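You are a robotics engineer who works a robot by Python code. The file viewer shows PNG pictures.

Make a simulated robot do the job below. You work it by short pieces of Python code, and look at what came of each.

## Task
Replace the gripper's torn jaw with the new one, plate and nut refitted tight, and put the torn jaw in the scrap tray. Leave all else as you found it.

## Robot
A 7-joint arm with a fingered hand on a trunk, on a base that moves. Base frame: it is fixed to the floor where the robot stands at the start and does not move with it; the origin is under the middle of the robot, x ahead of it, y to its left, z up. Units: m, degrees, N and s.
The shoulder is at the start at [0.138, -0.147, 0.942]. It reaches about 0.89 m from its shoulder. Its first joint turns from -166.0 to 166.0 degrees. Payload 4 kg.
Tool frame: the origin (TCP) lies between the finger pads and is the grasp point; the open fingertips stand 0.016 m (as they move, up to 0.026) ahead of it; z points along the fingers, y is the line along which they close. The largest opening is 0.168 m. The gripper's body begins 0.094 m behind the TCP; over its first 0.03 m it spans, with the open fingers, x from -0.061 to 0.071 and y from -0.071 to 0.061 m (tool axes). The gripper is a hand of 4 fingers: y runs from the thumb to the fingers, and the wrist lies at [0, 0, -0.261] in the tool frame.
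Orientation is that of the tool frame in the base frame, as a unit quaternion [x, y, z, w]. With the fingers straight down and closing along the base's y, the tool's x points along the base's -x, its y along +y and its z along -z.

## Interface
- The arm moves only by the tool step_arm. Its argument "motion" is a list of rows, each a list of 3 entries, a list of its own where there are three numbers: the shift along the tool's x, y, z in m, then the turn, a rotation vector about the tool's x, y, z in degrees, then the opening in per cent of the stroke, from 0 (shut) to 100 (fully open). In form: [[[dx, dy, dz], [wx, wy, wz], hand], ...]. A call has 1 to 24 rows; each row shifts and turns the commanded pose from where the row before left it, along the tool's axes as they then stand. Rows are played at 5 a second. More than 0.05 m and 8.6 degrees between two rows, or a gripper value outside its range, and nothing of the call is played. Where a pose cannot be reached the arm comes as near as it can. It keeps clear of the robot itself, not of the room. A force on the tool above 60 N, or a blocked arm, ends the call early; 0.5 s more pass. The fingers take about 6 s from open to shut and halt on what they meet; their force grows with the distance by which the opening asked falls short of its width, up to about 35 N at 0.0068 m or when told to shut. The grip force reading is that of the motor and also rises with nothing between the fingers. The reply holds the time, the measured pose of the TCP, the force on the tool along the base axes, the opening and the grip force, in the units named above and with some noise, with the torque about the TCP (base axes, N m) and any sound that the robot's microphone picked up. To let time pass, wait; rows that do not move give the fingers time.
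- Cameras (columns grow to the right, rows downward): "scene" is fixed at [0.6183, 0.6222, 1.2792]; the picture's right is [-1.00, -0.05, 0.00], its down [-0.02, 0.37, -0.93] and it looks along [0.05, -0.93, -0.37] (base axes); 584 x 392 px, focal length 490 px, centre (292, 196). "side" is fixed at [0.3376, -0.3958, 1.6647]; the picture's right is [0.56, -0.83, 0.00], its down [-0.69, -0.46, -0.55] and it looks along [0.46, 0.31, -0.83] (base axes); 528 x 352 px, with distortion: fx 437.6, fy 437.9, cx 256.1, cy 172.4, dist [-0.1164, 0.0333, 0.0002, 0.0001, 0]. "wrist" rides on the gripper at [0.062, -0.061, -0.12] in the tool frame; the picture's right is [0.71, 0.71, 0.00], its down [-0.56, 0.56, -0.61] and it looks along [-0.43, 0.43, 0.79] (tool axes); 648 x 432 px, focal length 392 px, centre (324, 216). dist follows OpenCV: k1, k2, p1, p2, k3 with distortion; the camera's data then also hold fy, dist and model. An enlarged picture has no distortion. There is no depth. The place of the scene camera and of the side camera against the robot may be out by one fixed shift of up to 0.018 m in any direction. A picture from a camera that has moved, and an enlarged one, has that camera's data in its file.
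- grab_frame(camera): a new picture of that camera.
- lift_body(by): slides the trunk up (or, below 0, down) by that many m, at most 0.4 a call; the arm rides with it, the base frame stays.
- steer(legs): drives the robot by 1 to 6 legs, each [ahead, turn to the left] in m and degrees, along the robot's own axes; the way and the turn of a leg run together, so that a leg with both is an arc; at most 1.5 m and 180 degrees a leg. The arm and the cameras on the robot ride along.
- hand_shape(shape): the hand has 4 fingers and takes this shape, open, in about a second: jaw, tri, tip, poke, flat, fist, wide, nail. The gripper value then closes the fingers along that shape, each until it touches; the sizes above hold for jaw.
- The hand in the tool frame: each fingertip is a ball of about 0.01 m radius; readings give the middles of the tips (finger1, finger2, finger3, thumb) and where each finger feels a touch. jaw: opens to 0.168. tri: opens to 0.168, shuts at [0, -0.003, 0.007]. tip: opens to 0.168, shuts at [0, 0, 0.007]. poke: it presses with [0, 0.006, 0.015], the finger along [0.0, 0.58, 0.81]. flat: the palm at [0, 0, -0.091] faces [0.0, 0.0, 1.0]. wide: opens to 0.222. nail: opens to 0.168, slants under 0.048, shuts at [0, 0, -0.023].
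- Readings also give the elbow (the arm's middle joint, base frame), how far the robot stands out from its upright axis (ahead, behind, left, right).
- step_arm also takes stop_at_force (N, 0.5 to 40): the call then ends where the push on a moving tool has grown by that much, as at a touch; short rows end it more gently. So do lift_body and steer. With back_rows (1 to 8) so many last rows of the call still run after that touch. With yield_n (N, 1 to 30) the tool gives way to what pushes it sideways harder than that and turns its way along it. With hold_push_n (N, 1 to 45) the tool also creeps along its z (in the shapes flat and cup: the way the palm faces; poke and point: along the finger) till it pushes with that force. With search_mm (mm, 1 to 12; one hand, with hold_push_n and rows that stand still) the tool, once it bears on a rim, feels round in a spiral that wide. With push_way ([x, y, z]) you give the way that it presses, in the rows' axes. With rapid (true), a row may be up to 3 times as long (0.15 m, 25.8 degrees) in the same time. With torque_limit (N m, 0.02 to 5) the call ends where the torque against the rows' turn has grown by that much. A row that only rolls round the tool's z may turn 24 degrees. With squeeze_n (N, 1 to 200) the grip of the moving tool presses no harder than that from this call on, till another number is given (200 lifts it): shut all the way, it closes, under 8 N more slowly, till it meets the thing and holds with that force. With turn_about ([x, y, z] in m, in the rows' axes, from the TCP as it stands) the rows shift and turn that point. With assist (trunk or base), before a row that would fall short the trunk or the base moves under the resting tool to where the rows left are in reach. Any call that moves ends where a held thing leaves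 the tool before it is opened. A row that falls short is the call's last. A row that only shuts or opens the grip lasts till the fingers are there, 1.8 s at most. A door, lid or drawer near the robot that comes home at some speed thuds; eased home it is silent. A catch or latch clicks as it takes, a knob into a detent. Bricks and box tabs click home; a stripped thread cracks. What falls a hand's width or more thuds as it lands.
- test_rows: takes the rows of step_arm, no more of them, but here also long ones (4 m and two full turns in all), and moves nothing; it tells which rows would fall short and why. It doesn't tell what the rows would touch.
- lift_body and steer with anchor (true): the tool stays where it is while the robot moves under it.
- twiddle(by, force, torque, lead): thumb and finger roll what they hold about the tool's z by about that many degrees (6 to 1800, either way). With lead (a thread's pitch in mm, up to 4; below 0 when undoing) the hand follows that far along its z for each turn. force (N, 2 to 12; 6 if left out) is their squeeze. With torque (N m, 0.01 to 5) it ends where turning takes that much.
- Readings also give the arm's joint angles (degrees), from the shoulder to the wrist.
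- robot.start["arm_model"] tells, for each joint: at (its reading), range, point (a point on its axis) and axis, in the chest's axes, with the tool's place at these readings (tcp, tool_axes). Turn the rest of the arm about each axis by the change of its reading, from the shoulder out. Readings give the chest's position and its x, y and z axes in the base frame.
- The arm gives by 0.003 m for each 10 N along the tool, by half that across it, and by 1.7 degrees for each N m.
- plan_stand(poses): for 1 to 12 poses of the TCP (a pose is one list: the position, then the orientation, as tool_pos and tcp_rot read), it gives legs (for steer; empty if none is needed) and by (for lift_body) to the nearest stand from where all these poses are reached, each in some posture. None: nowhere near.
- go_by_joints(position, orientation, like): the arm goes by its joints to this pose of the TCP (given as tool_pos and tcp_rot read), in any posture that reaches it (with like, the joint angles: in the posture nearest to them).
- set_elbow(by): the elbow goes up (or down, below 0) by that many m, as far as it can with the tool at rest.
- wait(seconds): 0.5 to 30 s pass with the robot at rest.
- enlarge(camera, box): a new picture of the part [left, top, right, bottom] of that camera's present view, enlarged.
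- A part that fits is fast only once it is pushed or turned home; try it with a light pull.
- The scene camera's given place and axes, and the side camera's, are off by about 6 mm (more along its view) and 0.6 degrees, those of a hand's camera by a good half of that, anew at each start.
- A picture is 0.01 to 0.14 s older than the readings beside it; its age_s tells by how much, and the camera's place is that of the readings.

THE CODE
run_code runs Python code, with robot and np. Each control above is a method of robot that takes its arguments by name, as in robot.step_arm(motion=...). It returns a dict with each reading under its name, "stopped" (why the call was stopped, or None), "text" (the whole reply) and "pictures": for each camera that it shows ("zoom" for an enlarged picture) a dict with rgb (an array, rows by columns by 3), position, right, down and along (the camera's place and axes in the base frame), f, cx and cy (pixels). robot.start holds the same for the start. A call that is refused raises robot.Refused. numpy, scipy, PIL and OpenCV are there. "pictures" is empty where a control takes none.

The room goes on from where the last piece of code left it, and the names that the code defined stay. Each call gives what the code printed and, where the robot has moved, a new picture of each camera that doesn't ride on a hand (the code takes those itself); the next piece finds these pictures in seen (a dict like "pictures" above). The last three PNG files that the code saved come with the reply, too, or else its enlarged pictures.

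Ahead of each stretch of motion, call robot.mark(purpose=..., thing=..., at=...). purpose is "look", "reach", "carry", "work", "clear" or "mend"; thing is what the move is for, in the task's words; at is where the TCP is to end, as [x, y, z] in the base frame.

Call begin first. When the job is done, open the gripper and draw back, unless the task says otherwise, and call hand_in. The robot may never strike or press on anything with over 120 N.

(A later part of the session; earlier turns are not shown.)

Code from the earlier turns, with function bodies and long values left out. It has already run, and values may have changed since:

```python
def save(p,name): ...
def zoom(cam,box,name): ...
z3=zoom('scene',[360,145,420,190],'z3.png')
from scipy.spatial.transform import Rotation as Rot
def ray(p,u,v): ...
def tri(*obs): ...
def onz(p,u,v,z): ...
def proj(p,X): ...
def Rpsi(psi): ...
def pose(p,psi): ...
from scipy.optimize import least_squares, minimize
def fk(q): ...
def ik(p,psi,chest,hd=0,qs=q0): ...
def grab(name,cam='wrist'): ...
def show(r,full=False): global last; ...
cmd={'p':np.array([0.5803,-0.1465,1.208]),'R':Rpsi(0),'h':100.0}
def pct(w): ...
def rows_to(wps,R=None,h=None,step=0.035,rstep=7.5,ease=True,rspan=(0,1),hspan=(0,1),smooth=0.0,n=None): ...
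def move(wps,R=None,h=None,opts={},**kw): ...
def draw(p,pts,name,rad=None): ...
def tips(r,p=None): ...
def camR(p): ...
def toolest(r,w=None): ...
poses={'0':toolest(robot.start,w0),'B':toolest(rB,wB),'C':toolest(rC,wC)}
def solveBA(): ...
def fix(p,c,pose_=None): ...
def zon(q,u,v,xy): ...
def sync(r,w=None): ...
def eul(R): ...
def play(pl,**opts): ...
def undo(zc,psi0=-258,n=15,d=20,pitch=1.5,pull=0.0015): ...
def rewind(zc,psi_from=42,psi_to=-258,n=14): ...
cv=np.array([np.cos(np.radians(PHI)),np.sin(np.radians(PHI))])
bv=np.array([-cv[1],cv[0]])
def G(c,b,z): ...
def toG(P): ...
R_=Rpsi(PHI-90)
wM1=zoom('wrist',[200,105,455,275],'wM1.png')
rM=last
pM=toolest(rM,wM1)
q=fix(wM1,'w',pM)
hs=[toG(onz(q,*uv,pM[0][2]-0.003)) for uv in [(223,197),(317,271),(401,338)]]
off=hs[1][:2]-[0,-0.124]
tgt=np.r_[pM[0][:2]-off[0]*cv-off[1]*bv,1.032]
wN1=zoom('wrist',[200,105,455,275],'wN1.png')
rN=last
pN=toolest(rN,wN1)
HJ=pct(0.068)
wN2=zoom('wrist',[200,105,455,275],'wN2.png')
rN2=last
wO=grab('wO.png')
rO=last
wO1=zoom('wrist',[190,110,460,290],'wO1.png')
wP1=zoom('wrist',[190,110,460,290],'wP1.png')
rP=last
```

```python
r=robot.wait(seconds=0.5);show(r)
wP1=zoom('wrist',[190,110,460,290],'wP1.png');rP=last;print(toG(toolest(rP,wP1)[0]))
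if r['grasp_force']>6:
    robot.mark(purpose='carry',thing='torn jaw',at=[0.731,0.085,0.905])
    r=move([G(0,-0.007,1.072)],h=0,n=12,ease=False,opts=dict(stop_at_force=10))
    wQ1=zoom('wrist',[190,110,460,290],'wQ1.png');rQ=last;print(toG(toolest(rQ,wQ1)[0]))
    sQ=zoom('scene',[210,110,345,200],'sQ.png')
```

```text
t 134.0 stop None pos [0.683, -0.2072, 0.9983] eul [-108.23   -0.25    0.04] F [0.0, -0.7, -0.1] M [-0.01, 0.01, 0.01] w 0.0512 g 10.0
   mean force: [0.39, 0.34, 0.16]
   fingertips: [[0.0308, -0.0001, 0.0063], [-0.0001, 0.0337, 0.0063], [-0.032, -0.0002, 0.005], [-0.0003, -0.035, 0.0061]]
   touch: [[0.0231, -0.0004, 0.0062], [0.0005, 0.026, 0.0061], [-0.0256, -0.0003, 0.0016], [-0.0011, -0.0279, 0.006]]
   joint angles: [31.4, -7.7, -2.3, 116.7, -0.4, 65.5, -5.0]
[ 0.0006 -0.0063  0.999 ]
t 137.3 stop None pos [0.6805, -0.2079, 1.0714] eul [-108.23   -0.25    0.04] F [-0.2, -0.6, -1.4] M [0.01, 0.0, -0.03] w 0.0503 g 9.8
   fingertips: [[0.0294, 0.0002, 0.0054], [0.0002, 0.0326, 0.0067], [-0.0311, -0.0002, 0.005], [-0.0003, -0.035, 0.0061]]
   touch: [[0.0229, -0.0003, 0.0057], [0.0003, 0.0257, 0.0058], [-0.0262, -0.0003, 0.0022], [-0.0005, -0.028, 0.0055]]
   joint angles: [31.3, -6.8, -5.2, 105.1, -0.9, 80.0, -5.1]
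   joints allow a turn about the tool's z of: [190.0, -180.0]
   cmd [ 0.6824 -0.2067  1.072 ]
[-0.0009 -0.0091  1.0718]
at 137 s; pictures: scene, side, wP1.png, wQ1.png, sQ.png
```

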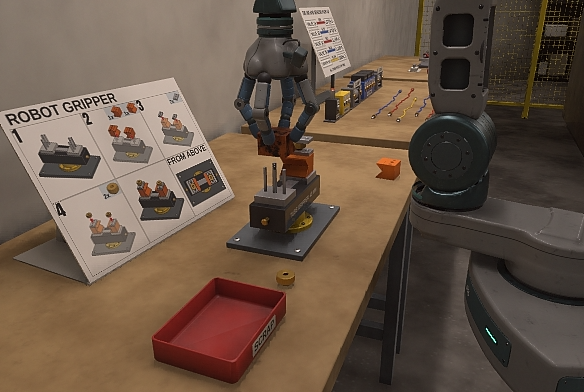

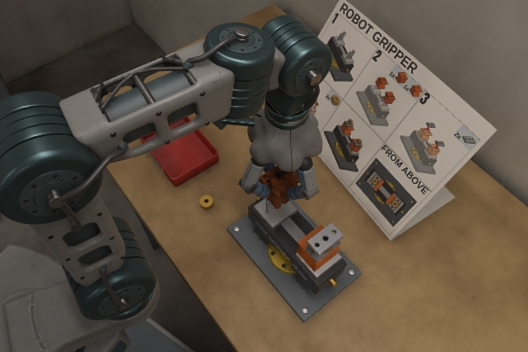

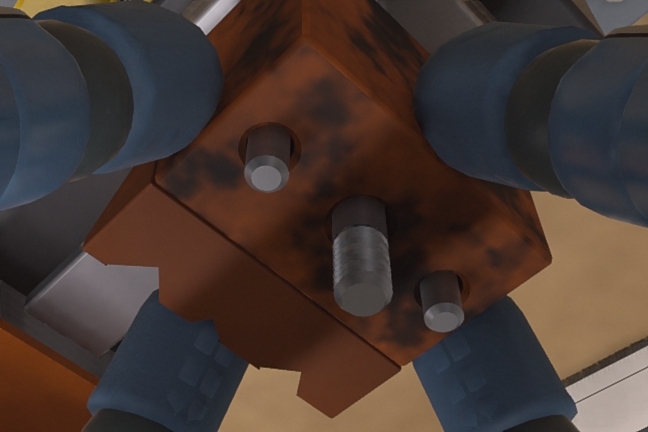

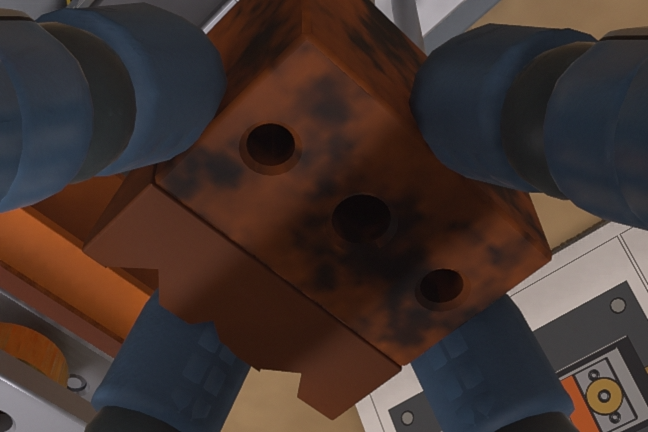

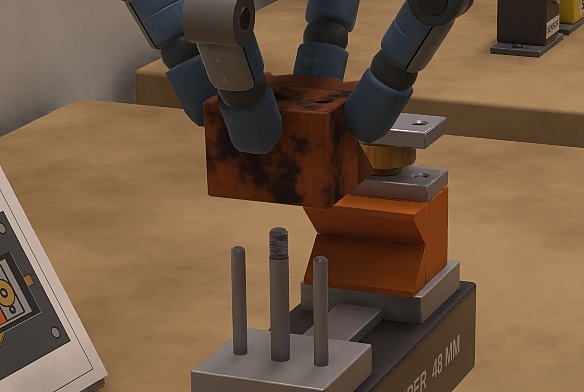

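```python
TR=G(-0.042,0.284,0.905);print(TR)
move([G(-0.005,0.06,1.075),np.r_[TR[:2],1.01],np.r_[TR[:2],0.917]],Rpsi(-68),0,smooth=0.06,rspan=(0.1,0.8))
r=move([np.r_[TR[:2],0.897]],h=0,n=8,ease=False,opts=dict(stop_at_force=2))
wR=grab('wR.png');print(toolest(r,wR)[0])
dR=zoom('side',[235,165,365,265],'dR.png')
```

```text
[0.7334 0.0828 0.905 ]
t 140.8 stop None pos [0.7344, 0.0811, 0.917] eul [-67.98   0.1    0.06] F [0.2, -0.3, -2.1] M [-0.01, -0.01, 0.01] w 0.0508 g 9.8
   fingertips: [[0.0294, 0.0002, 0.0054], [0.0002, 0.0326, 0.0067], [-0.0311, -0.0002, 0.005], [-0.0003, -0.035, 0.0061]]
   touch: [[0.0233, 0.0, 0.006], [0.0001, 0.0254, 0.0054], [-0.0265, 0.0003, 0.0027], [0.0004, -0.0279, 0.006]]
   joint angles: [5.0, -22.1, 9.2, 120.7, 0.0, 50.2, -4.8]
   joints allow a turn about the tool's z of: [190.0, -170.0]
   cmd [0.7334 0.0828 0.917 ]
t 142.9 stop stopped in row 8: the force on the tool changed by as much as was asked; the commanded pose now lies on the row's line, as far along as the tool got pos [0.734, 0.0815, 0.9026] eul [-67.98   0.03   0.16] F [0.0, 1.2, 1.9] M [0.04, -0.05, 0.0] w 0.0508 g 10.2
   fingertips: [[0.0294, 0.0002, 0.0054], [0.0002, 0.0326, 0.0067], [-0.0321, -0.0011, 0.0061], [-0.0003, -0.035, 0.0061]]
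   touch: [[0.0225, -0.0001, 0.0064], [0.0007, 0.0261, 0.006], [-0.0258, 0.0002, 0.0018], [-0.0006, -0.0279, 0.006]]
   joint angles: [4.9, -22.1, 10.8, 121.9, -0.1, 47.4, -4.7]
   joints allow a turn about the tool's z of: [190.0, -170.0]
   stopped in row 8: the force on the tool changed by as much as was asked; the commanded pose now lies on the row's line, as far along as the tool got
   cmd [0.734  0.0815 0.9026]
[0.7339 0.0816 0.9034]
at 143 s; pictures: scene, side, wR.png, dR.png
```

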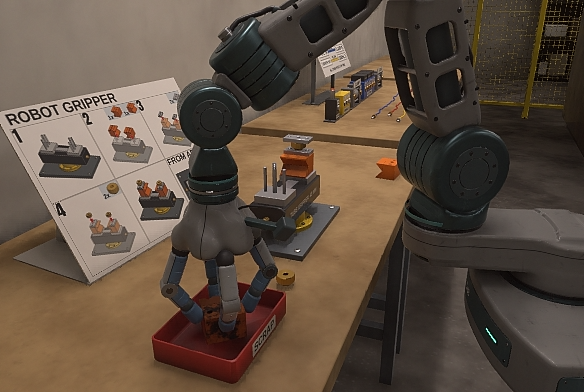

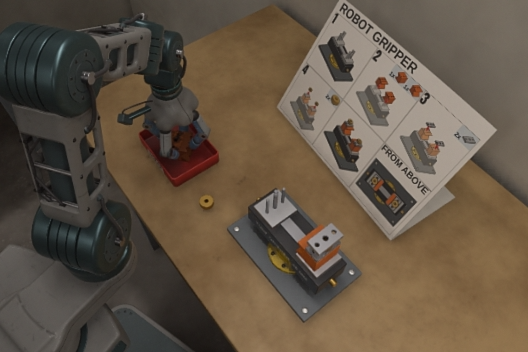

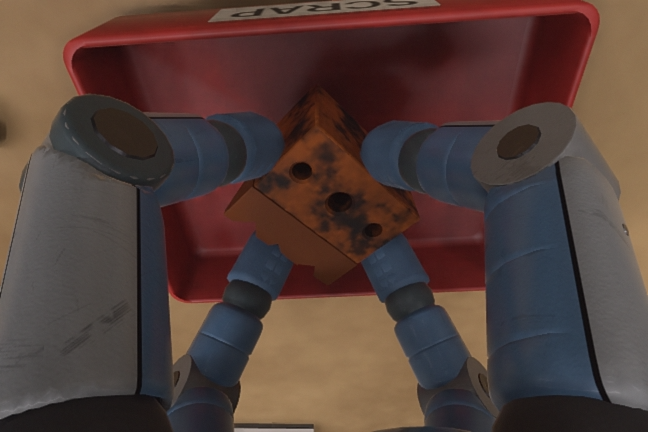

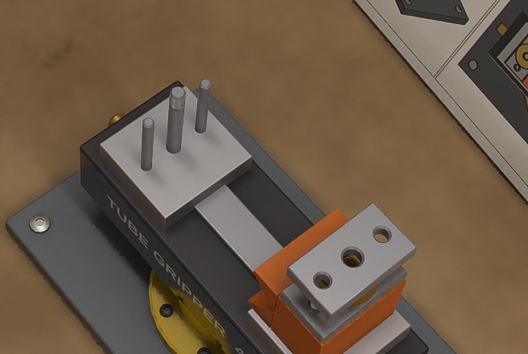

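```python
q=fix(z3,'s')
pts=[onz(q,*uv,0.901) for uv in [(174,158),(229,167),(334,181),(387,131),(283,116),(231,109),(310,148),(291,165),(328,131)]]
for p in pts: print(p)
vd=(pts[0]+pts[5]-pts[2]-pts[3])[:2];print(np.linalg.norm(vd)/2,np.degrees(np.arctan2(vd[1],vd[0])))
hd=(pts[2]-pts[3]+pts[1]-pts[4]+pts[0]-pts[5])[:2];print(np.linalg.norm(hd)/3,np.degrees(np.arctan2(hd[1],hd[0]))-90)
PSJ=-24.5
NJ=pts[6]+0.007*np.r_[np.cos(np.radians(PSJ)),np.sin(np.radians(PSJ)),0];print(NJ)
cmd.update(p=toolest(r,wR)[0],R=Rpsi(-68))
wps=[np.r_[cmd['p'][:2],1.0],[0.66,-0.11,1.09],[0.56,-0.38,1.09],np.r_[NJ[:2],1.02],np.r_[NJ[:2],0.945]]
rows,*_=rows_to(wps,Rpsi(PSJ),HJ,smooth=0.07,step=0.045,rspan=(0.1,0.85),n=24)
print(robot.test_rows(motion=rows)['text'])
```

```text
[ 0.4577 -0.5657  0.901 ]
[ 0.4428 -0.5577  0.901 ]
[ 0.4144 -0.5457  0.901 ]
[ 0.3919 -0.5942  0.901 ]
[ 0.4206 -0.6082  0.901 ]
[ 0.4352 -0.6148  0.901 ]
[ 0.4169 -0.5767  0.901 ]
[ 0.4246 -0.5602  0.901 ]
[ 0.4093 -0.5936  0.901 ]
0.04782565909419172 -25.14699340056729
0.05417572298810561 -24.427853192099903
[ 0.4233 -0.5796  0.901 ]
every row is in reach
fingertips at the last pose, as now bent (base frame): [[0.395, -0.567, 0.938], [0.436, -0.549, 0.938], [0.451, -0.593, 0.938], [0.408, -0.611, 0.938]]
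at 143 s; pictures: scene, side
```

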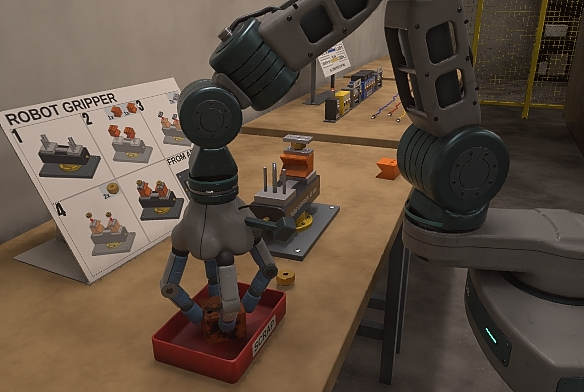

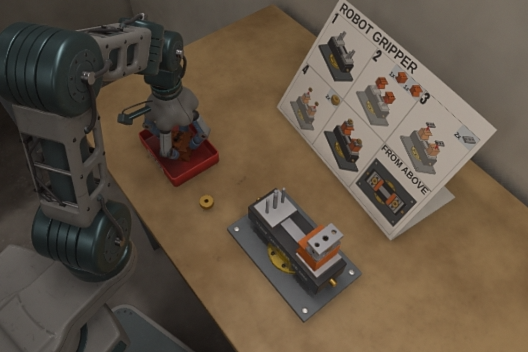

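```python
print(max(np.linalg.norm(x[0]) for x in rows))
robot.mark(purpose='clear',thing='torn jaw',at=[*cmd['p'][:2],0.96])
play([(cmd['p'],cmd['R'],HJ)])
robot.mark(purpose='reach',thing='new jaw',at=NJ.tolist())
move(wps,Rpsi(PSJ),HJ,smooth=0.07,step=0.045,rspan=(0.1,0.85),n=24)
wS=grab('wS.png');rS=last
wS1=zoom('wrist',[200,60,455,230],'wS1.png');poses_S=toolest(rS,wS1);print(poses_S[0],eul(poses_S[1]))
```

```text
0.04902938321673639
t 143.9 stop None pos [0.734, 0.0816, 0.9025] eul [-67.98   0.1    0.06] F [0.6, -0.5, 0.2] M [-0.01, 0.03, 0.01] w 0.0701 g 0.0
   mean force: [-0.04, -0.49, 0.08]
   fingertips: [[0.0429, -0.0004, 0.0062], [0.0, 0.0435, 0.0056], [-0.043, -0.0001, 0.005], [0.0, -0.0439, 0.0059]]
   joint angles: [4.9, -22.1, 10.8, 121.9, 0.0, 47.4, -4.7]
   joints allow a turn about the tool's z of: [190.0, -170.0]
   cmd [0.7339 0.0816 0.9034] est [0.7341 0.0814 0.9037]
t 149.2 stop None pos [0.4223, -0.5792, 0.9432] eul [-24.6   -0.02   0.11] F [-0.7, 0.3, -0.1] M [0.02, 0.02, 0.03] w 0.0696 g 0.0
   fingertips: [[0.0429, -0.0004, 0.0062], [0.0, 0.0435, 0.0056], [-0.044, -0.0001, 0.0069], [0.0003, -0.043, 0.0057]]
   joint angles: [81.2, -8.8, 29.5, 85.4, -0.2, 65.1, -137.6]
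   joints allow a turn about the tool's z of: [320.0, -40.0]
   cmd [ 0.4233 -0.5796  0.945 ]
[ 0.4229 -0.5788  0.9435] [-24.55  -0.05   0.1 ]
at 149 s; pictures: scene, side, wS.png, wS1.png
```

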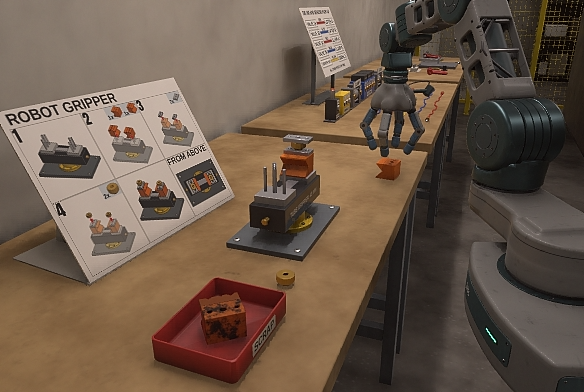

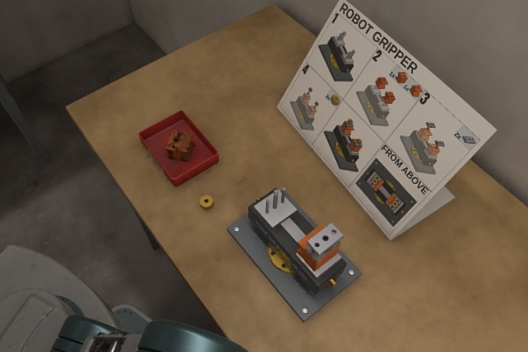

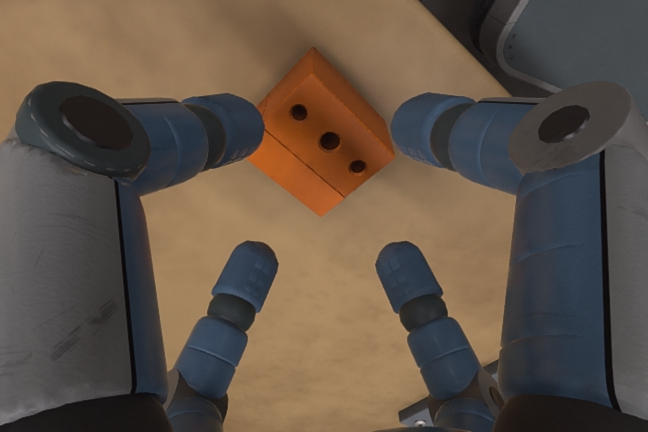

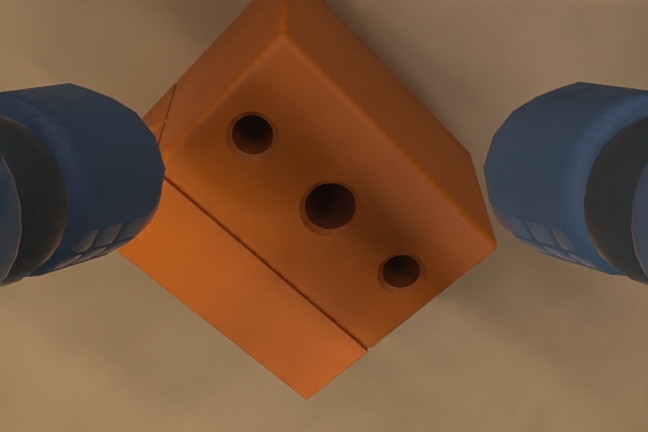

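```python
JM={'hn':(0,-0.0185,0),'hm':(0,0,0),'hf':(0,0.0185,0),'lf':(-0.0327,0.0268,0),'ln':(-0.0327,-0.0268,0),'sf':(-0.015,0.0268,0),'sn':(-0.015,-0.0268,0),'bf':(0.0146,0.0265,0),'bn':(0.0143,-0.0263,0),'ff':(-0.0146,0.0265,0),'fn':(-0.0148,-0.0267,0),'bnb':(0.015,-0.027,0.04),'bfb':(0.0148,0.0268,0.0395)}
ID=(np.zeros(3),Rot.identity())
def fitpose(pic,obs,level=False,z=None):
    q=fix(pic,'w',ID)
    def f(x):
        R=Rot.from_rotvec(x[3:])
        res=[proj(q,x[:3]+R.apply(JM[k]))-uv for k,uv in obs.items()]
        if level: res.append(x[3:5]*1e4)
        if z is not None: res.append([(x[2]-z)*1e5])
        return np.concatenate(res)
    s=least_squares(f,np.zeros(6),x_scale=0.001)
    print('t mm',(s.x[:3]*1000).round(2),'rot',np.degrees(s.x[3:]).round(2),'rms',np.sqrt(np.mean(s.fun**2)).round(2))
    return s.x[:3],Rot.from_rotvec(s.x[3:])
oQ={'hn':(270,149),'hm':(361,222),'hf':(441,289),'lf':(332,419),'ln':(84,251),'sn':(154,182),'sf':(401,368),'bf':(550,260)}
fitpose(wQ1,oQ);tQ,RQ=fitpose(wQ1,oQ,True)
oS={'hn':(252,137),'hm':(329,208),'hf':(401,274),'lf':(307,399),'sf':(367,349),'bf':(496,247),'bn':(283,37),'bfb':(469,151)}
fitpose(wS1,oS);tS,RS=fitpose(wS1,oS,True)
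Pj=poses_S[0]+poses_S[1].apply(tS);Rj=poses_S[1]*RS;print(Pj,eul(Rj))
```

```text
t mm [ 7.19 -0.85 -0.88] rot [ 1.02 -2.16 -0.02] rms 2.15
t mm [ 6.99 -0.95 -0.98] rot [ 0.   -0.   -0.83] rms 2.58
t mm [ 7.81 -5.89 38.6 ] rot [1.93 0.55 0.96] rms 2.14
t mm [ 7.13 -5.29 40.85] rot [0.   0.   0.46] rms 2.56
[ 0.4142 -0.5806  0.9026] [-25.01  -0.05   0.1 ]
at 149 s; pictures: none, as the robot has not moved
```

```python
PSJ=-25.3
NJ=np.r_[Pj[:2]+0.007*np.r_[np.cos(np.radians(PSJ)),np.sin(np.radians(PSJ))],0.9012]
cmd.update(p=poses_S[0].copy(),R=Rpsi(-24.55))
robot.mark(purpose='reach',thing='new jaw',at=NJ.tolist())
move([np.r_[NJ[:2],0.925],NJ],Rpsi(PSJ),n=5,smooth=0.01)
wT0=zoom('wrist',[190,110,460,290],'wT0.png');print(toolest(last,wT0)[0])
r=play([(cmd['p'],cmd['R'],0)]*3,squeeze_n=10)
wT1=zoom('wrist',[190,110,460,290],'wT1.png');rT=last;print(toolest(rT,wT1)[0])
```

```text
t 150.5 stop None pos [0.4205, -0.5849, 0.9001] eul [-25.07  -0.02   0.11] F [-0.1, 0.4, 0.7] M [-0.05, 0.02, 0.03] w 0.0696 g 0.1
   fingertips: [[0.0429, -0.0004, 0.0062], [0.0, 0.0435, 0.0056], [-0.044, -0.0001, 0.0069], [0.0003, -0.043, 0.0057]]
   joint angles: [81.3, -8.5, 34.2, 86.8, -0.1, 59.1, -137.5]
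   joints allow a turn about the tool's z of: [320.0, -40.0]
   cmd [ 0.4205 -0.5836  0.9012]
[ 0.421  -0.5853  0.9006]
t 152.4 stop None pos [0.4203, -0.5847, 0.9002] eul [-24.96  -0.05   0.22] F [0.0, 0.4, -0.4] M [0.02, 0.02, 0.02] w 0.0489 g 10.5
   mean force: [-0.1, 0.13, 0.24]
   fingertips: [[0.0312, -0.0009, 0.0059], [-0.0003, 0.0361, 0.006], [-0.0301, 0.0005, 0.0059], [-0.0007, -0.0317, 0.0058]]
   touch: [[0.024, 0.0008, 0.0051], [-0.0002, 0.0294, 0.0067], [-0.0254, 0.0001, 0.002], [0.0009, -0.0248, 0.0057]]
   joint angles: [81.3, -8.5, 34.2, 86.8, -0.1, 59.1, -137.5]
   joints allow a turn about the tool's z of: [320.0, -40.0]
   cmd [ 0.4205 -0.5836  0.9012] est [ 0.4208 -0.5848  0.901 ]
[ 0.4208 -0.5851  0.9006]
at 152 s; pictures: scene, side, wT0.png, wT1.png
```

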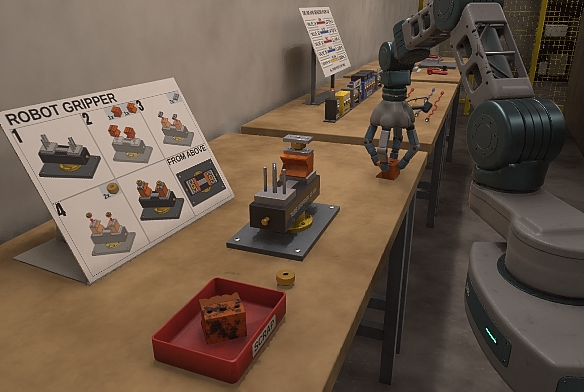

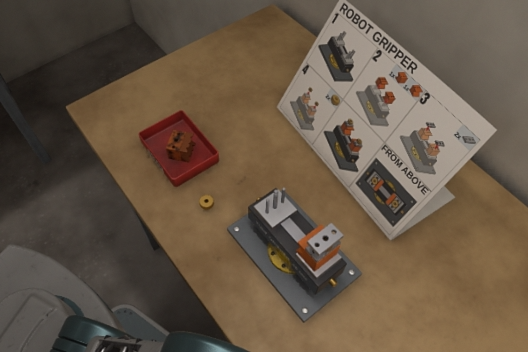

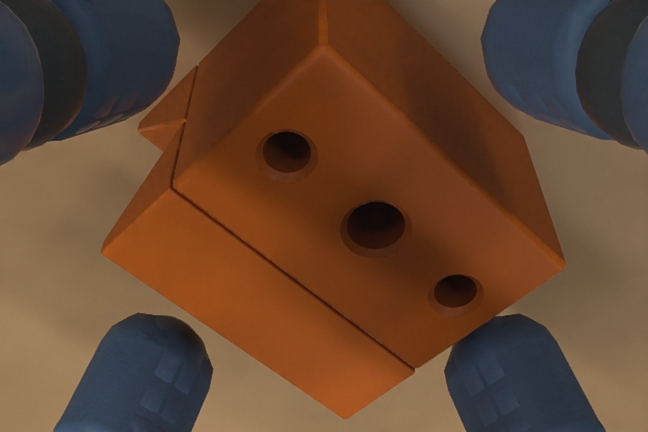

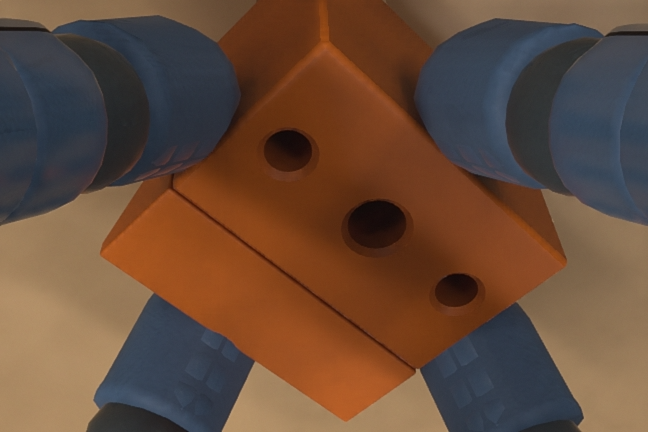

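```python
oT0={'hn':(287,156),'hm':(376,229),'hf':(456,294),'lf':(346,419),'ln':(101,252),'sn':(172,188),'sf':(414,370),'bf':(565,265),'bn':(324,48)}
oT={'hn':(288,154),'hm':(377,228),'hf':(457,293),'lf':(346,421),'ln':(100,253),'sn':(171,188),'sf':(415,370),'bf':(566,263),'bn':(325,45)}
fitpose(wT0,oT0);fitpose(wT1,oT);tT,RT=fitpose(wT1,oT,True)
sync(rT,wT1)
TJ=G(-tT[1],-tT[0],1.064)
robot.mark(purpose='carry',thing='new jaw',at=[*TJ[:2],0.999])
move([np.r_[cmd['p'][:2],0.99],[0.52,-0.37,1.08],[0.615,-0.2,1.085],np.r_[TJ[:2],1.082],TJ],R_,0,smooth=0.05,rspan=(0.08,0.85),n=24)
wU1=zoom('wrist',[190,110,460,290],'wU1.png');rU=last;pU=toolest(rU,wU1);print(toG(pU[0]),eul(pU[1]))
wU2=zoom('wrist',[230,20,420,147],'wU2.png')
sU=zoom('scene',[225,130,330,200],'sU.png')
```

```text
t mm [ 8.55  1.36 -1.3 ] rot [ 1.65 -1.26  0.41] rms 2.62
t mm [ 9.03  1.01 -1.81] rot [ 1.89 -2.2   0.51] rms 2.63
t mm [ 8.7   1.13 -1.53] rot [ 0.   -0.   -0.27] rms 3.36
t 157.7 stop None pos [0.6818, -0.2074, 1.0652] eul [-108.39    0.09   -0.07] F [-0.2, -0.6, -2.1] M [0.01, 0.02, 0.0] w 0.0487 g 10.3
   fingertips: [[0.0312, -0.0009, 0.0059], [0.0013, 0.0341, 0.006], [-0.0301, 0.0005, 0.0059], [-0.0007, -0.0317, 0.0058]]
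   touch: [[0.0239, 0.0002, 0.006], [-0.0016, 0.0291, 0.0061], [-0.0253, -0.0002, 0.0015], [-0.0002, -0.0248, 0.0058]]
   joint angles: [28.3, -3.3, -5.0, 106.2, 0.7, 78.7, -7.2]
   joints allow a turn about the tool's z of: [190.0, -180.0]
   cmd [ 0.6808 -0.208   1.064 ]
[ 0.0002 -0.0071  1.065 ] [-108.43    0.05   -0.13]
at 158 s; pictures: scene, side, wU1.png, wU2.png, sU.png
```

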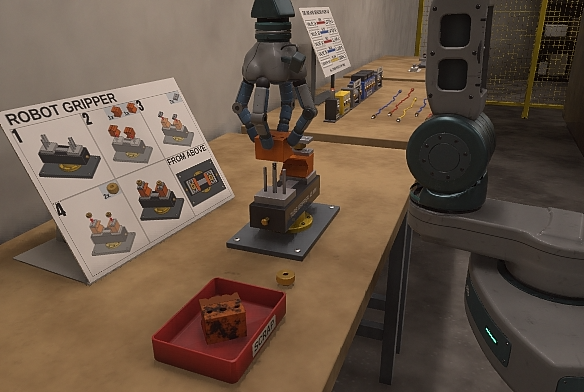

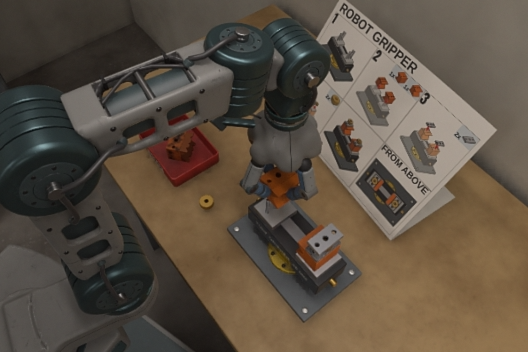

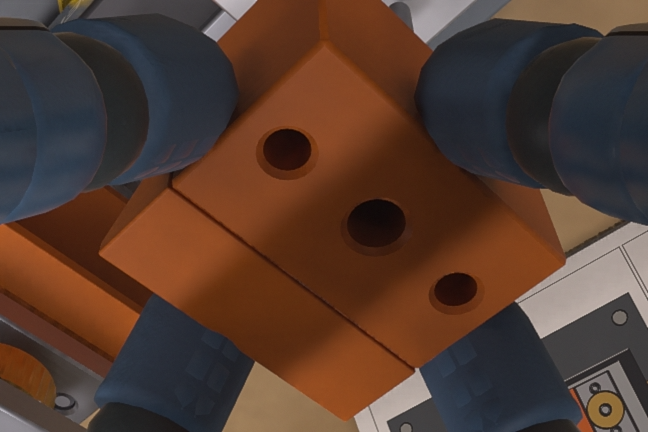

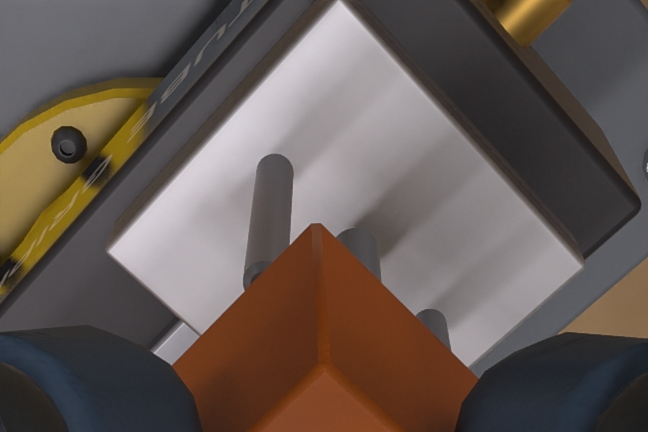

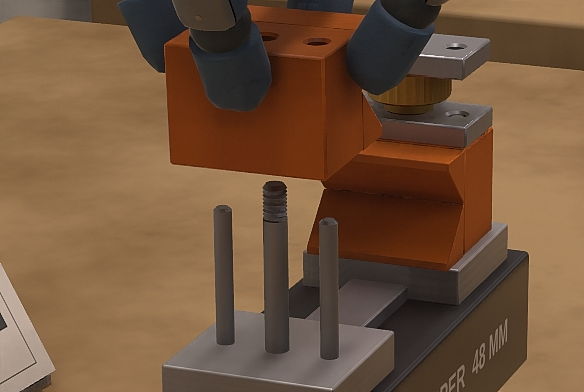

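```python
def model(d):
    hs,w,bk,sm,lp,H=d
    return {'hn':(0,-hs,0),'hm':(0,0,0),'hf':(0,hs,0),'lf':(-lp,w,0),'ln':(-lp,-w,0),'sf':(-sm,w,0),'sn':(-sm,-w,0),'bf':(bk-0.0003,w-0.0003,0.0003),'bn':(bk-0.0004,-w+0.0004,0.0004),'bnb':(bk-0.0003,-w+0.0003,H-0.0005),'bfb':(bk-0.0002,w-0.0005,H-0.0005),'snb':(-sm,-w,H),'lnb':(-lp,-w,H)}
oT0['bfb']=(524,138);oT0['snb']=(198,64)
def f(x):
    m=model(x[:6]);res=[]
    for j,(pic,obs) in enumerate([(wT0,oT0),(wS1,oS)]):
        q=fix(pic,'w',ID);y=x[6+4*j:10+4*j];R=Rot.from_rotvec([0,0,y[3]])
        res+=[proj(q,y[:3]+R.apply(m[k]))-uv for k,uv in obs.items()]
    res.append([(x[1]-0.027)*1e5])
    return np.concatenate(res)
s=least_squares(f,np.r_[0.0185,0.027,0.015,0.015,0.033,0.04,np.zeros(8)],x_scale=0.001);print(s.x*1000,np.sqrt(np.mean(s.fun**2)))
JM.update(model(s.x[:6]))
oU={'hn':(287,153),'hm':(376,227),'hf':(456,292),'lf':(346,421),'ln':(99,253),'sn':(171,187),'sf':(415,369),'bf':(565,262),'bn':(324,44)}
for pic,o in [(wT0,oT0),(wS1,oS),(wQ1,oQ),(wT1,oT),(wU1,oU)]: fitpose(pic,o)
def fitmulti(views,x0):
    def f(x):
        R=R_*Rot.from_rotvec(x[3:])
        return np.concatenate([proj(q,x[:3]+R.apply(JM[k]))-uv for q,obs in views for k,uv in obs.items()])
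    s=least_squares(f,np.r_[x0,0,0,0],x_scale=0.001);R=R_*Rot.from_rotvec(s.x[3:])
    print('top',toG(s.x[:3]),'bottom',toG(s.x[:3]+R.apply([0,0,0.04])),'rot',np.degrees(s.x[3:]).round(2),'rms',np.sqrt(np.mean(s.fun**2)).round(2))
    return s.x[:3],R
v1=(fix(wU1,'w',pU),oU);v2=(fix(wU2,'w',pU),{'bnb':(317,224)})
v3=(fix(sU,'s'),{'bf':(166,44),'bn':(324,61),'bfb':(171,163),'bnb':(326,180),'hn':(316,42)})
fitmulti([v1,v2],pU[0]);fitmulti([v1,v2,v3],pU[0])
print([toG(onz(v2[0],*uv,0.9596)) for uv in [(275,170),(357,247),(431,324)]])
print([proj(v3[0],G(c,0,z)) for c,z in [(-0.0185,1.007),(0,1.017),(0.0185,1.007),(-0.0185,0.9596),(0,0.9596),(0.0185,0.9596)]])
```

```text
[18.6955 27.     16.1317 16.1589 33.1311 40.2969  6.949   2.8443  1.4138
 -5.3059  5.4692 -3.7686 44.489  -0.0185] 0.8775103515173017
t mm [6.95 2.84 1.37] rot [ 0.06  0.13 -0.3 ] rms 0.88
t mm [ 5.65 -3.96 43.8 ] rot [0.55 0.51 0.16] rms 0.61
t mm [6.12 0.32 1.32] rot [ 0.05 -1.7  -0.11] rms 0.58
t mm [7.44 2.49 0.91] rot [ 0.47 -0.8  -0.21] rms 0.65
t mm [7.36 2.42 1.16] rot [ 0.37 -1.08 -0.29] rms 0.74
top [0.0027 0.0002 1.0637] bottom [ 0.0024 -0.0008  1.0237] rot [ 0.37 -1.41 -0.05] rms 0.73
top [0.0026 0.0003 1.064 ] bottom [ 0.0024 -0.0007  1.024 ] rot [ 0.27 -1.38 -0.06] rms 1.12
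[array([-0.0196,  0.0001,  0.9596]), array([-0.0011,  0.0005,  0.9596]), array([0.0178, 0.0001, 0.9596])]
[array([328.4519, 217.389 ]), array([274.3208, 181.271 ]), array([222.0726, 204.8414]), array([330.0192, 356.1277]), array([277.491 , 348.9662]), array([225.69  , 341.9037])]
at 158 s; pictures: none, as the robot has not moved
```

```python
Pj,Rj=fitmulti([v1,v2,v3],pU[0])
tJ=pU[1].inv().apply(Pj-pU[0]);RJ=pU[1].inv()*Rj
cmd.update(p=pU[0].copy(),R=pU[1])
RI=R_*RJ.inv();print(eul(RI))
def tcp_for(z,c=-0.0003,b=0): return G(c,b,z)-RI.apply(tJ)
robot.mark(purpose='carry',thing='new jaw',at=tcp_for(0.9996).tolist())
move([tcp_for(1.0588)],RI,0,n=3)
wV1=zoom('wrist',[190,110,460,290],'wV1.png');rV=last;pV=toolest(rV,wV1);print(toG(pV[0]),eul(pV[1]),toG(pV[0]+pV[1].apply(tJ+RJ.apply([0,0,0.04]))))
wV2=zoom('wrist',[230,20,420,147],'wV2.png')
sV=zoom('scene',[225,130,330,200],'sV.png')
```

```text
top [0.0026 0.0003 1.064 ] bottom [ 0.0024 -0.0007  1.024 ] rot [ 0.27 -1.38 -0.06] rms 1.12
[-108.48   -0.63    1.1 ]
t 158.8 stop None pos [0.6801, -0.2066, 1.0586] eul [-108.39   -0.59    1.14] F [-0.2, 0.3, -0.8] M [0.0, 0.0, 0.02] w 0.0487 g 10.1
   fingertips: [[0.0312, -0.0009, 0.0059], [0.0013, 0.0341, 0.006], [-0.0301, 0.0005, 0.0059], [-0.0007, -0.0317, 0.0058]]
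   touch: [[0.0243, -0.0002, 0.0061], [-0.0001, 0.0287, 0.0063], [-0.0247, 0.0002, 0.0025], [0.0, -0.025, 0.0065]]
   joint angles: [29.1, -1.6, -5.4, 107.8, -5.5, 77.6, -3.7]
   joints allow a turn about the tool's z of: [190.0, -180.0]
   cmd [ 0.6797 -0.2063  1.0596]
[-0.0026 -0.0073  1.0593] [-108.4    -0.54    1.04] [-0.0002  0.      1.0184]
at 159 s; pictures: scene, side, wV1.png, wV2.png, sV.png
```

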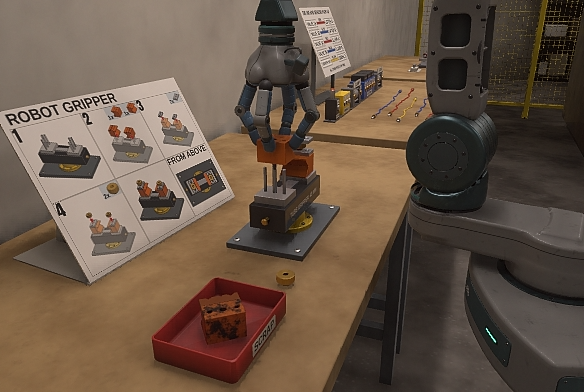

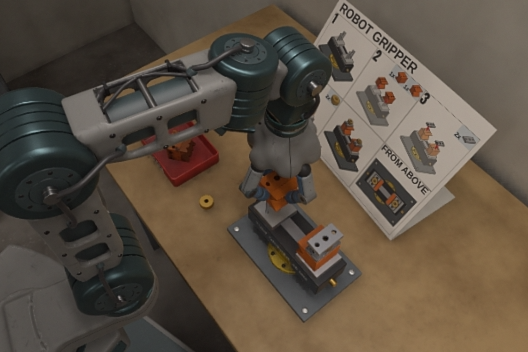

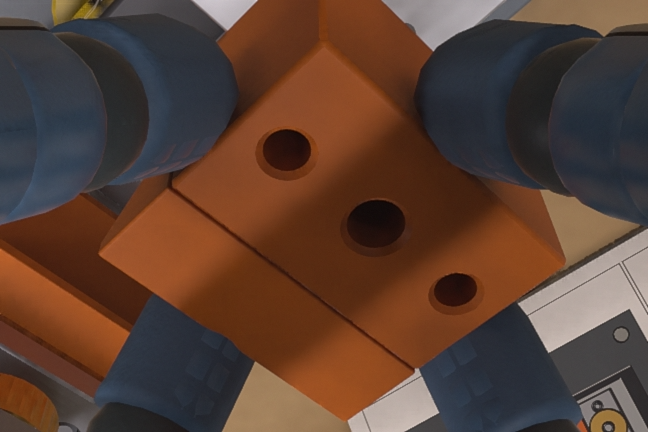

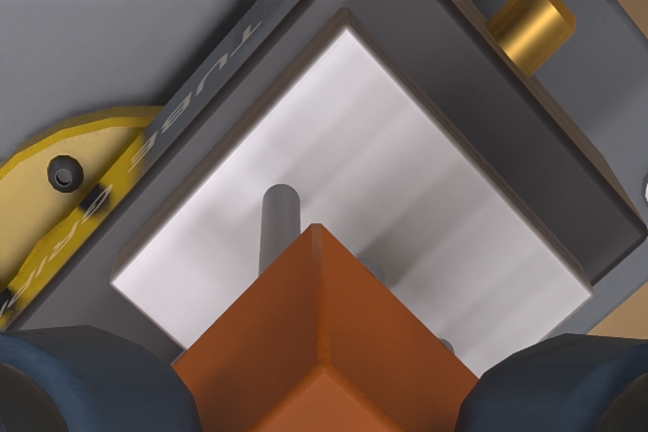

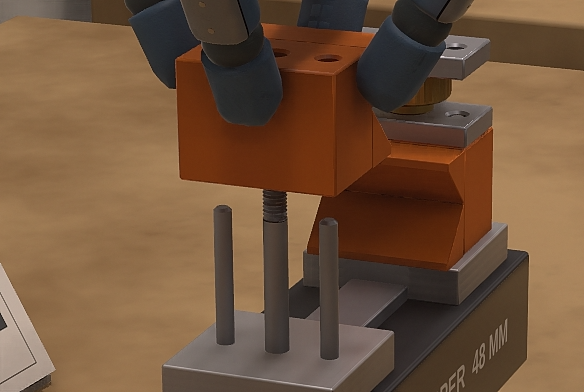

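```python
v3=(fix(sV,'s'),{'bf':(176,59),'bn':(334,75),'bfb':(181,179),'bnb':(335,196),'hn':(326,58)})
Pj,Rj=fitmulti([(fix(wV1,'w',pV),oU),(fix(wV2,'w',pV),{'bnb':(317,224)}),v3],pV[0])
pin=toG(onz(fix(wV2,'w',pV),281,200,0.9596));print(pin)
e=toG(Pj+Rj.apply([0,0,0.04]))[:2]
if np.linalg.norm(e)<0.0012:
    r=move([tcp_for(0.9965)],h=0,n=18,ease=False,opts=dict(stop_at_force=6))
    wW1=zoom('wrist',[190,110,460,290],'wW1.png');rW=last;pW=toolest(rW,wW1);print(toG(pW[0]),eul(pW[1]),toG(pW[0]+pW[1].apply(tJ+RJ.apply([0,0,0.04]))))
    sW=zoom('scene',[225,130,330,200],'sW.png')
```

```text
top [-0.0004  0.0003  1.0589] bottom [-0.0006  0.0003  1.0189] rot [ 0.31 -0.04 -0.03] rms 1.31
[-0.0192  0.0008  0.9596]
t 163.2 stop stopped in row 18: the force on the tool changed by as much as was asked; the commanded pose now lies on the row's line, as far along as the tool got pos [0.6811, -0.2072, 0.9984] eul [-108.39   -0.59    1.14] F [0.5, 0.8, 2.4] M [0.06, 0.02, 0.0] w 0.049 g 9.9
   fingertips: [[0.0312, -0.0009, 0.0059], [-0.0007, 0.0351, 0.0056], [-0.0301, 0.0005, 0.0059], [-0.0007, -0.0317, 0.0058]]
   touch: [[0.0239, -0.0004, 0.006], [0.0002, 0.0297, 0.0062], [-0.0248, -0.0006, 0.002], [0.0, -0.0249, 0.0057]]
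   joint angles: [29.1, -2.1, -2.6, 117.1, -3.1, 65.5, -5.7]
   joints allow a turn about the tool's z of: [190.0, -180.0]
   stopped in row 18: the force on the tool changed by as much as was asked; the commanded pose now lies on the row's line, as far along as the tool got
   cmd [ 0.6811 -0.2072  0.9984]
[-0.0013 -0.0082  0.9991] [-108.37   -0.58    1.13] [ 0.001  -0.0007  0.9582]
at 163 s; pictures: scene, side, wW1.png, sW.png
```

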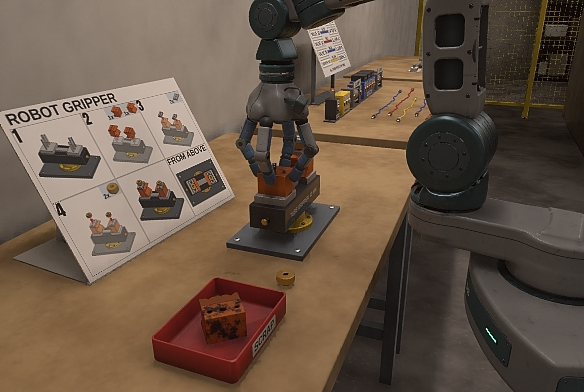

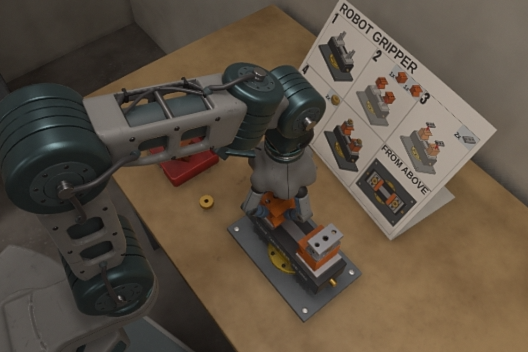

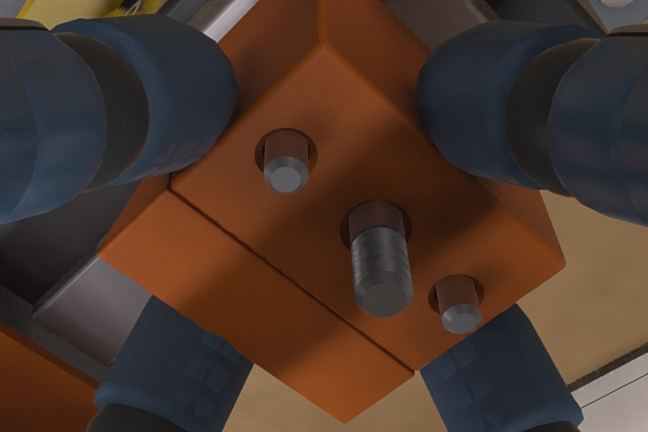

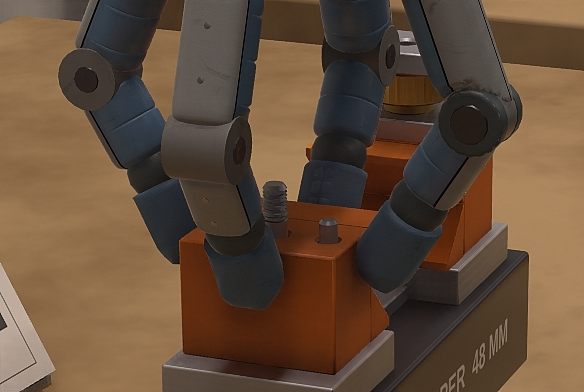

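```python
pN2=toolest(rN2,wN2)
oN2={'hn':(227,200),'hm':(322,274),'hf':(406,341)}
hs=[toG(onz(fix(wN2,'w',pN2),*uv,1.0325)) for uv in oN2.values()];print(hs)
print([toG(onz(fix(dR,'d'),*uv,1.0325)) for uv in [(323,280),(352,257),(382,234)]])
cmd.update(p=pW[0].copy(),R=RI)
robot.mark(purpose='clear',thing='new jaw',at=[*pW[0][:2],1.06])
play([(cmd['p'],cmd['R'],HJ)])
PL=G(hs[1][0],hs[1][1],1.0372)
robot.mark(purpose='reach',thing='plate',at=PL.tolist())
move([np.r_[pW[0][:2],1.068],np.r_[PL[:2],1.068],PL],R_,smooth=0.018,step=0.022)
wX1=zoom('wrist',[200,105,455,275],'wX1.png');rX=last;pX=toolest(rX,wX1);print(toG(pX[0]),eul(pX[1]))
sX=zoom('scene',[230,118,350,198],'sX.png')
```

```text
[array([-0.0181, -0.1241,  1.0325]), array([ 0.0006, -0.124 ,  1.0325]), array([ 0.0192, -0.1241,  1.0325])]
[array([-0.0174, -0.1234,  1.0325]), array([ 0.0007, -0.1231,  1.0325]), array([ 0.0195, -0.1231,  1.0325])]
t 164.2 stop None pos [0.6812, -0.2072, 0.9979] eul [-108.39   -0.5     1.07] F [0.5, 0.1, 0.6] M [0.03, 0.01, -0.01] w 0.0697 g 0.1
   mean force: [0.02, 0.37, 0.65]
   fingertips: [[0.0424, -0.0003, 0.0059], [-0.0005, 0.0439, 0.0059], [-0.0435, 0.0004, 0.0064], [0.0004, -0.0429, 0.006]]
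   joint angles: [29.1, -2.2, -2.6, 117.2, -2.9, 65.4, -5.8]
   joints allow a turn about the tool's z of: [190.0, -180.0]
   cmd [ 0.6808 -0.2074  0.9991] est [ 0.6811 -0.2071  0.9985]
t 167.1 stop None pos [0.6443, -0.3164, 1.0359] eul [-108.23   -0.12    0.23] F [-0.5, 0.1, 0.1] M [0.02, -0.03, 0.03] w 0.0691 g 0.1
   fingertips: [[0.0443, 0.0003, 0.0063], [0.0001, 0.0441, 0.0074], [-0.0435, 0.0004, 0.0064], [0.0004, -0.0429, 0.006]]
   joint angles: [39.8, 0.6, 1.9, 104.2, -0.8, 73.9, -21.2]
   joints allow a turn about the tool's z of: [210.0, -160.0]
   cmd [ 0.6464 -0.318   1.0372]
[-0.0015 -0.124   1.0368] [-108.35   -0.13    0.18]
at 167 s; pictures: scene, side, wX1.png, sX.png
```

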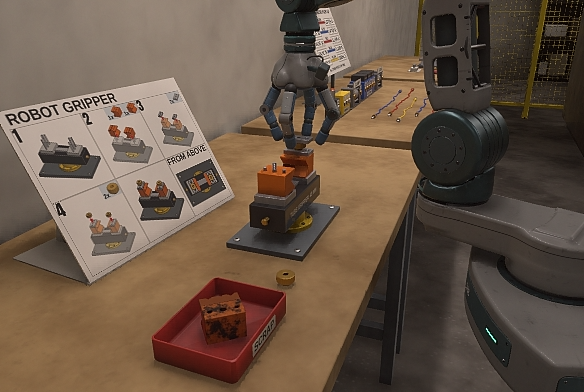

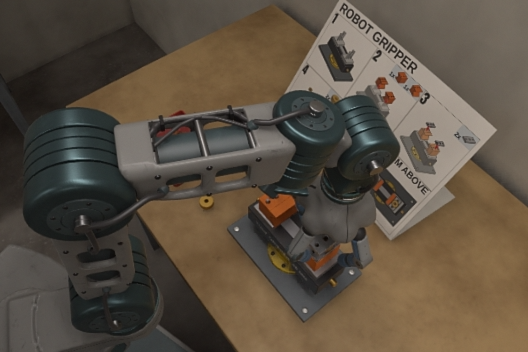

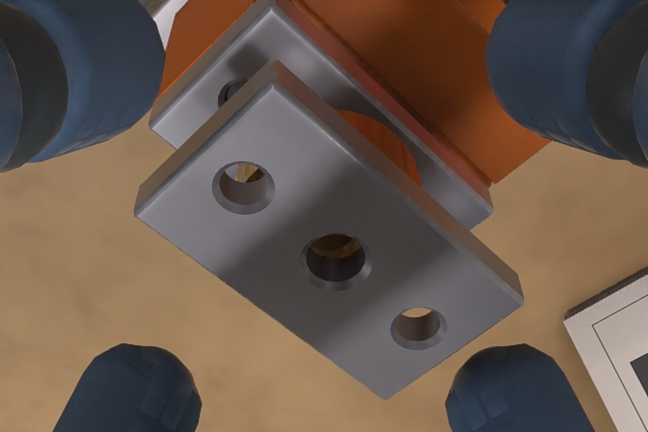

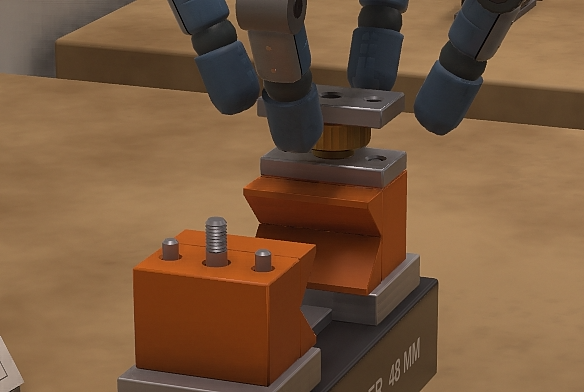

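```python
cmd.update(p=pX[0].copy(),R=R_)
r=play([(G(0.0003,-0.124,1.0368),R_,0)]*4,squeeze_n=8)
wY1=zoom('wrist',[200,105,455,275],'wY1.png');rY=last;pY=toolest(rY,wY1);print(toG(pY[0]),eul(pY[1]))
sY=zoom('scene',[255,110,345,170],'sY.png')
```

```text
t 168.3 stop None pos [0.6459, -0.318, 1.0374] eul [-108.23   -0.12    0.23] F [1.0, -0.3, 0.4] M [-0.01, -0.01, 0.01] w 0.0513 g 0.0
   mean force: [0.3, -0.08, 0.2]
   fingertips: [[0.0317, -0.0003, 0.006], [0.0003, 0.0345, 0.0074], [-0.0312, 0.0003, 0.0076], [-0.0002, -0.0366, 0.0076]]
   joint angles: [39.7, 0.6, 2.3, 103.7, -0.8, 73.9, -21.1]
   joints allow a turn about the tool's z of: [210.0, -160.0]
   cmd [ 0.6462 -0.318   1.0368] est [ 0.6466 -0.3183  1.0378]
[ 0.0007 -0.1243  1.0373] [-108.27   -0.08    0.2 ]
at 168 s; pictures: scene, side, wY1.png, sY.png
```

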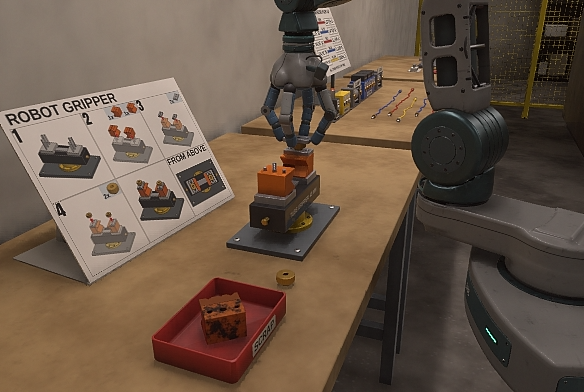

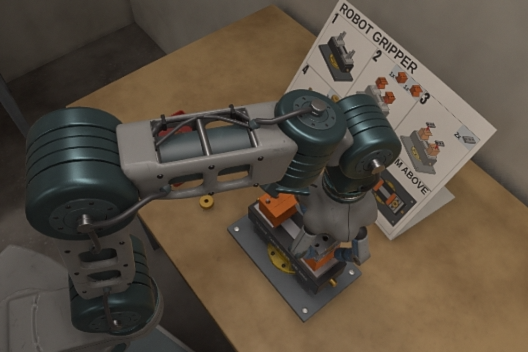

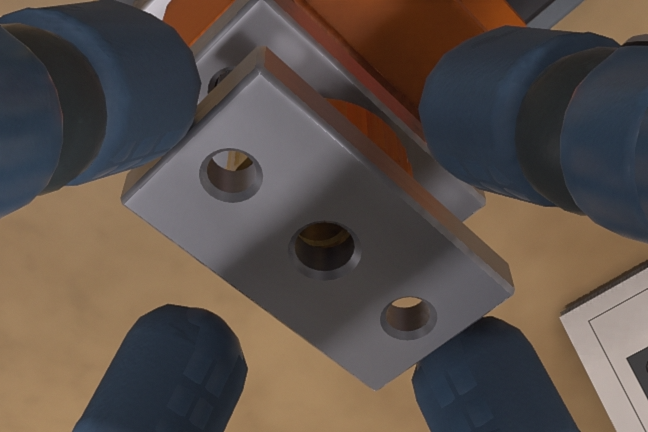

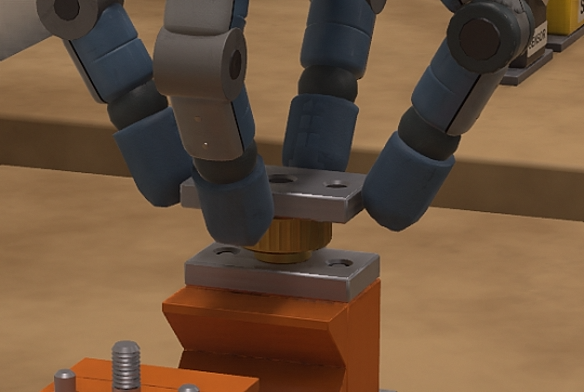

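```python
r=robot.wait(seconds=1.0);show(r)
wY1=zoom('wrist',[200,105,455,275],'wY1.png');rY=last;pY=toolest(rY,wY1);print(toG(pY[0]),eul(pY[1]))
sY=zoom('scene',[255,110,345,170],'sY.png')
```

```text
t 169.3 stop None pos [0.6458, -0.3179, 1.0373] eul [-108.23   -0.12    0.23] F [-0.4, 0.4, 0.1] M [-0.03, 0.01, -0.01] w 0.0452 g 8.0
   mean force: [0.13, 0.26, 0.01]
   fingertips: [[0.0235, 0.0001, 0.0066], [0.0002, 0.0341, 0.0063], [-0.022, -0.0003, 0.0073], [0.0003, -0.0362, 0.0055]]
   touch: [[0.0159, -0.0004, 0.0068], [0.0001, 0.0263, 0.0057], [-0.0135, 0.0001, 0.0071], [0.0003, -0.0284, 0.0054]]
   joint angles: [39.7, 0.6, 2.3, 103.7, -0.8, 73.9, -21.1]
[ 0.0006 -0.1243  1.0373] [-108.27   -0.08    0.2 ]
at 169 s; pictures: scene, side, wY1.png, sY.png
```

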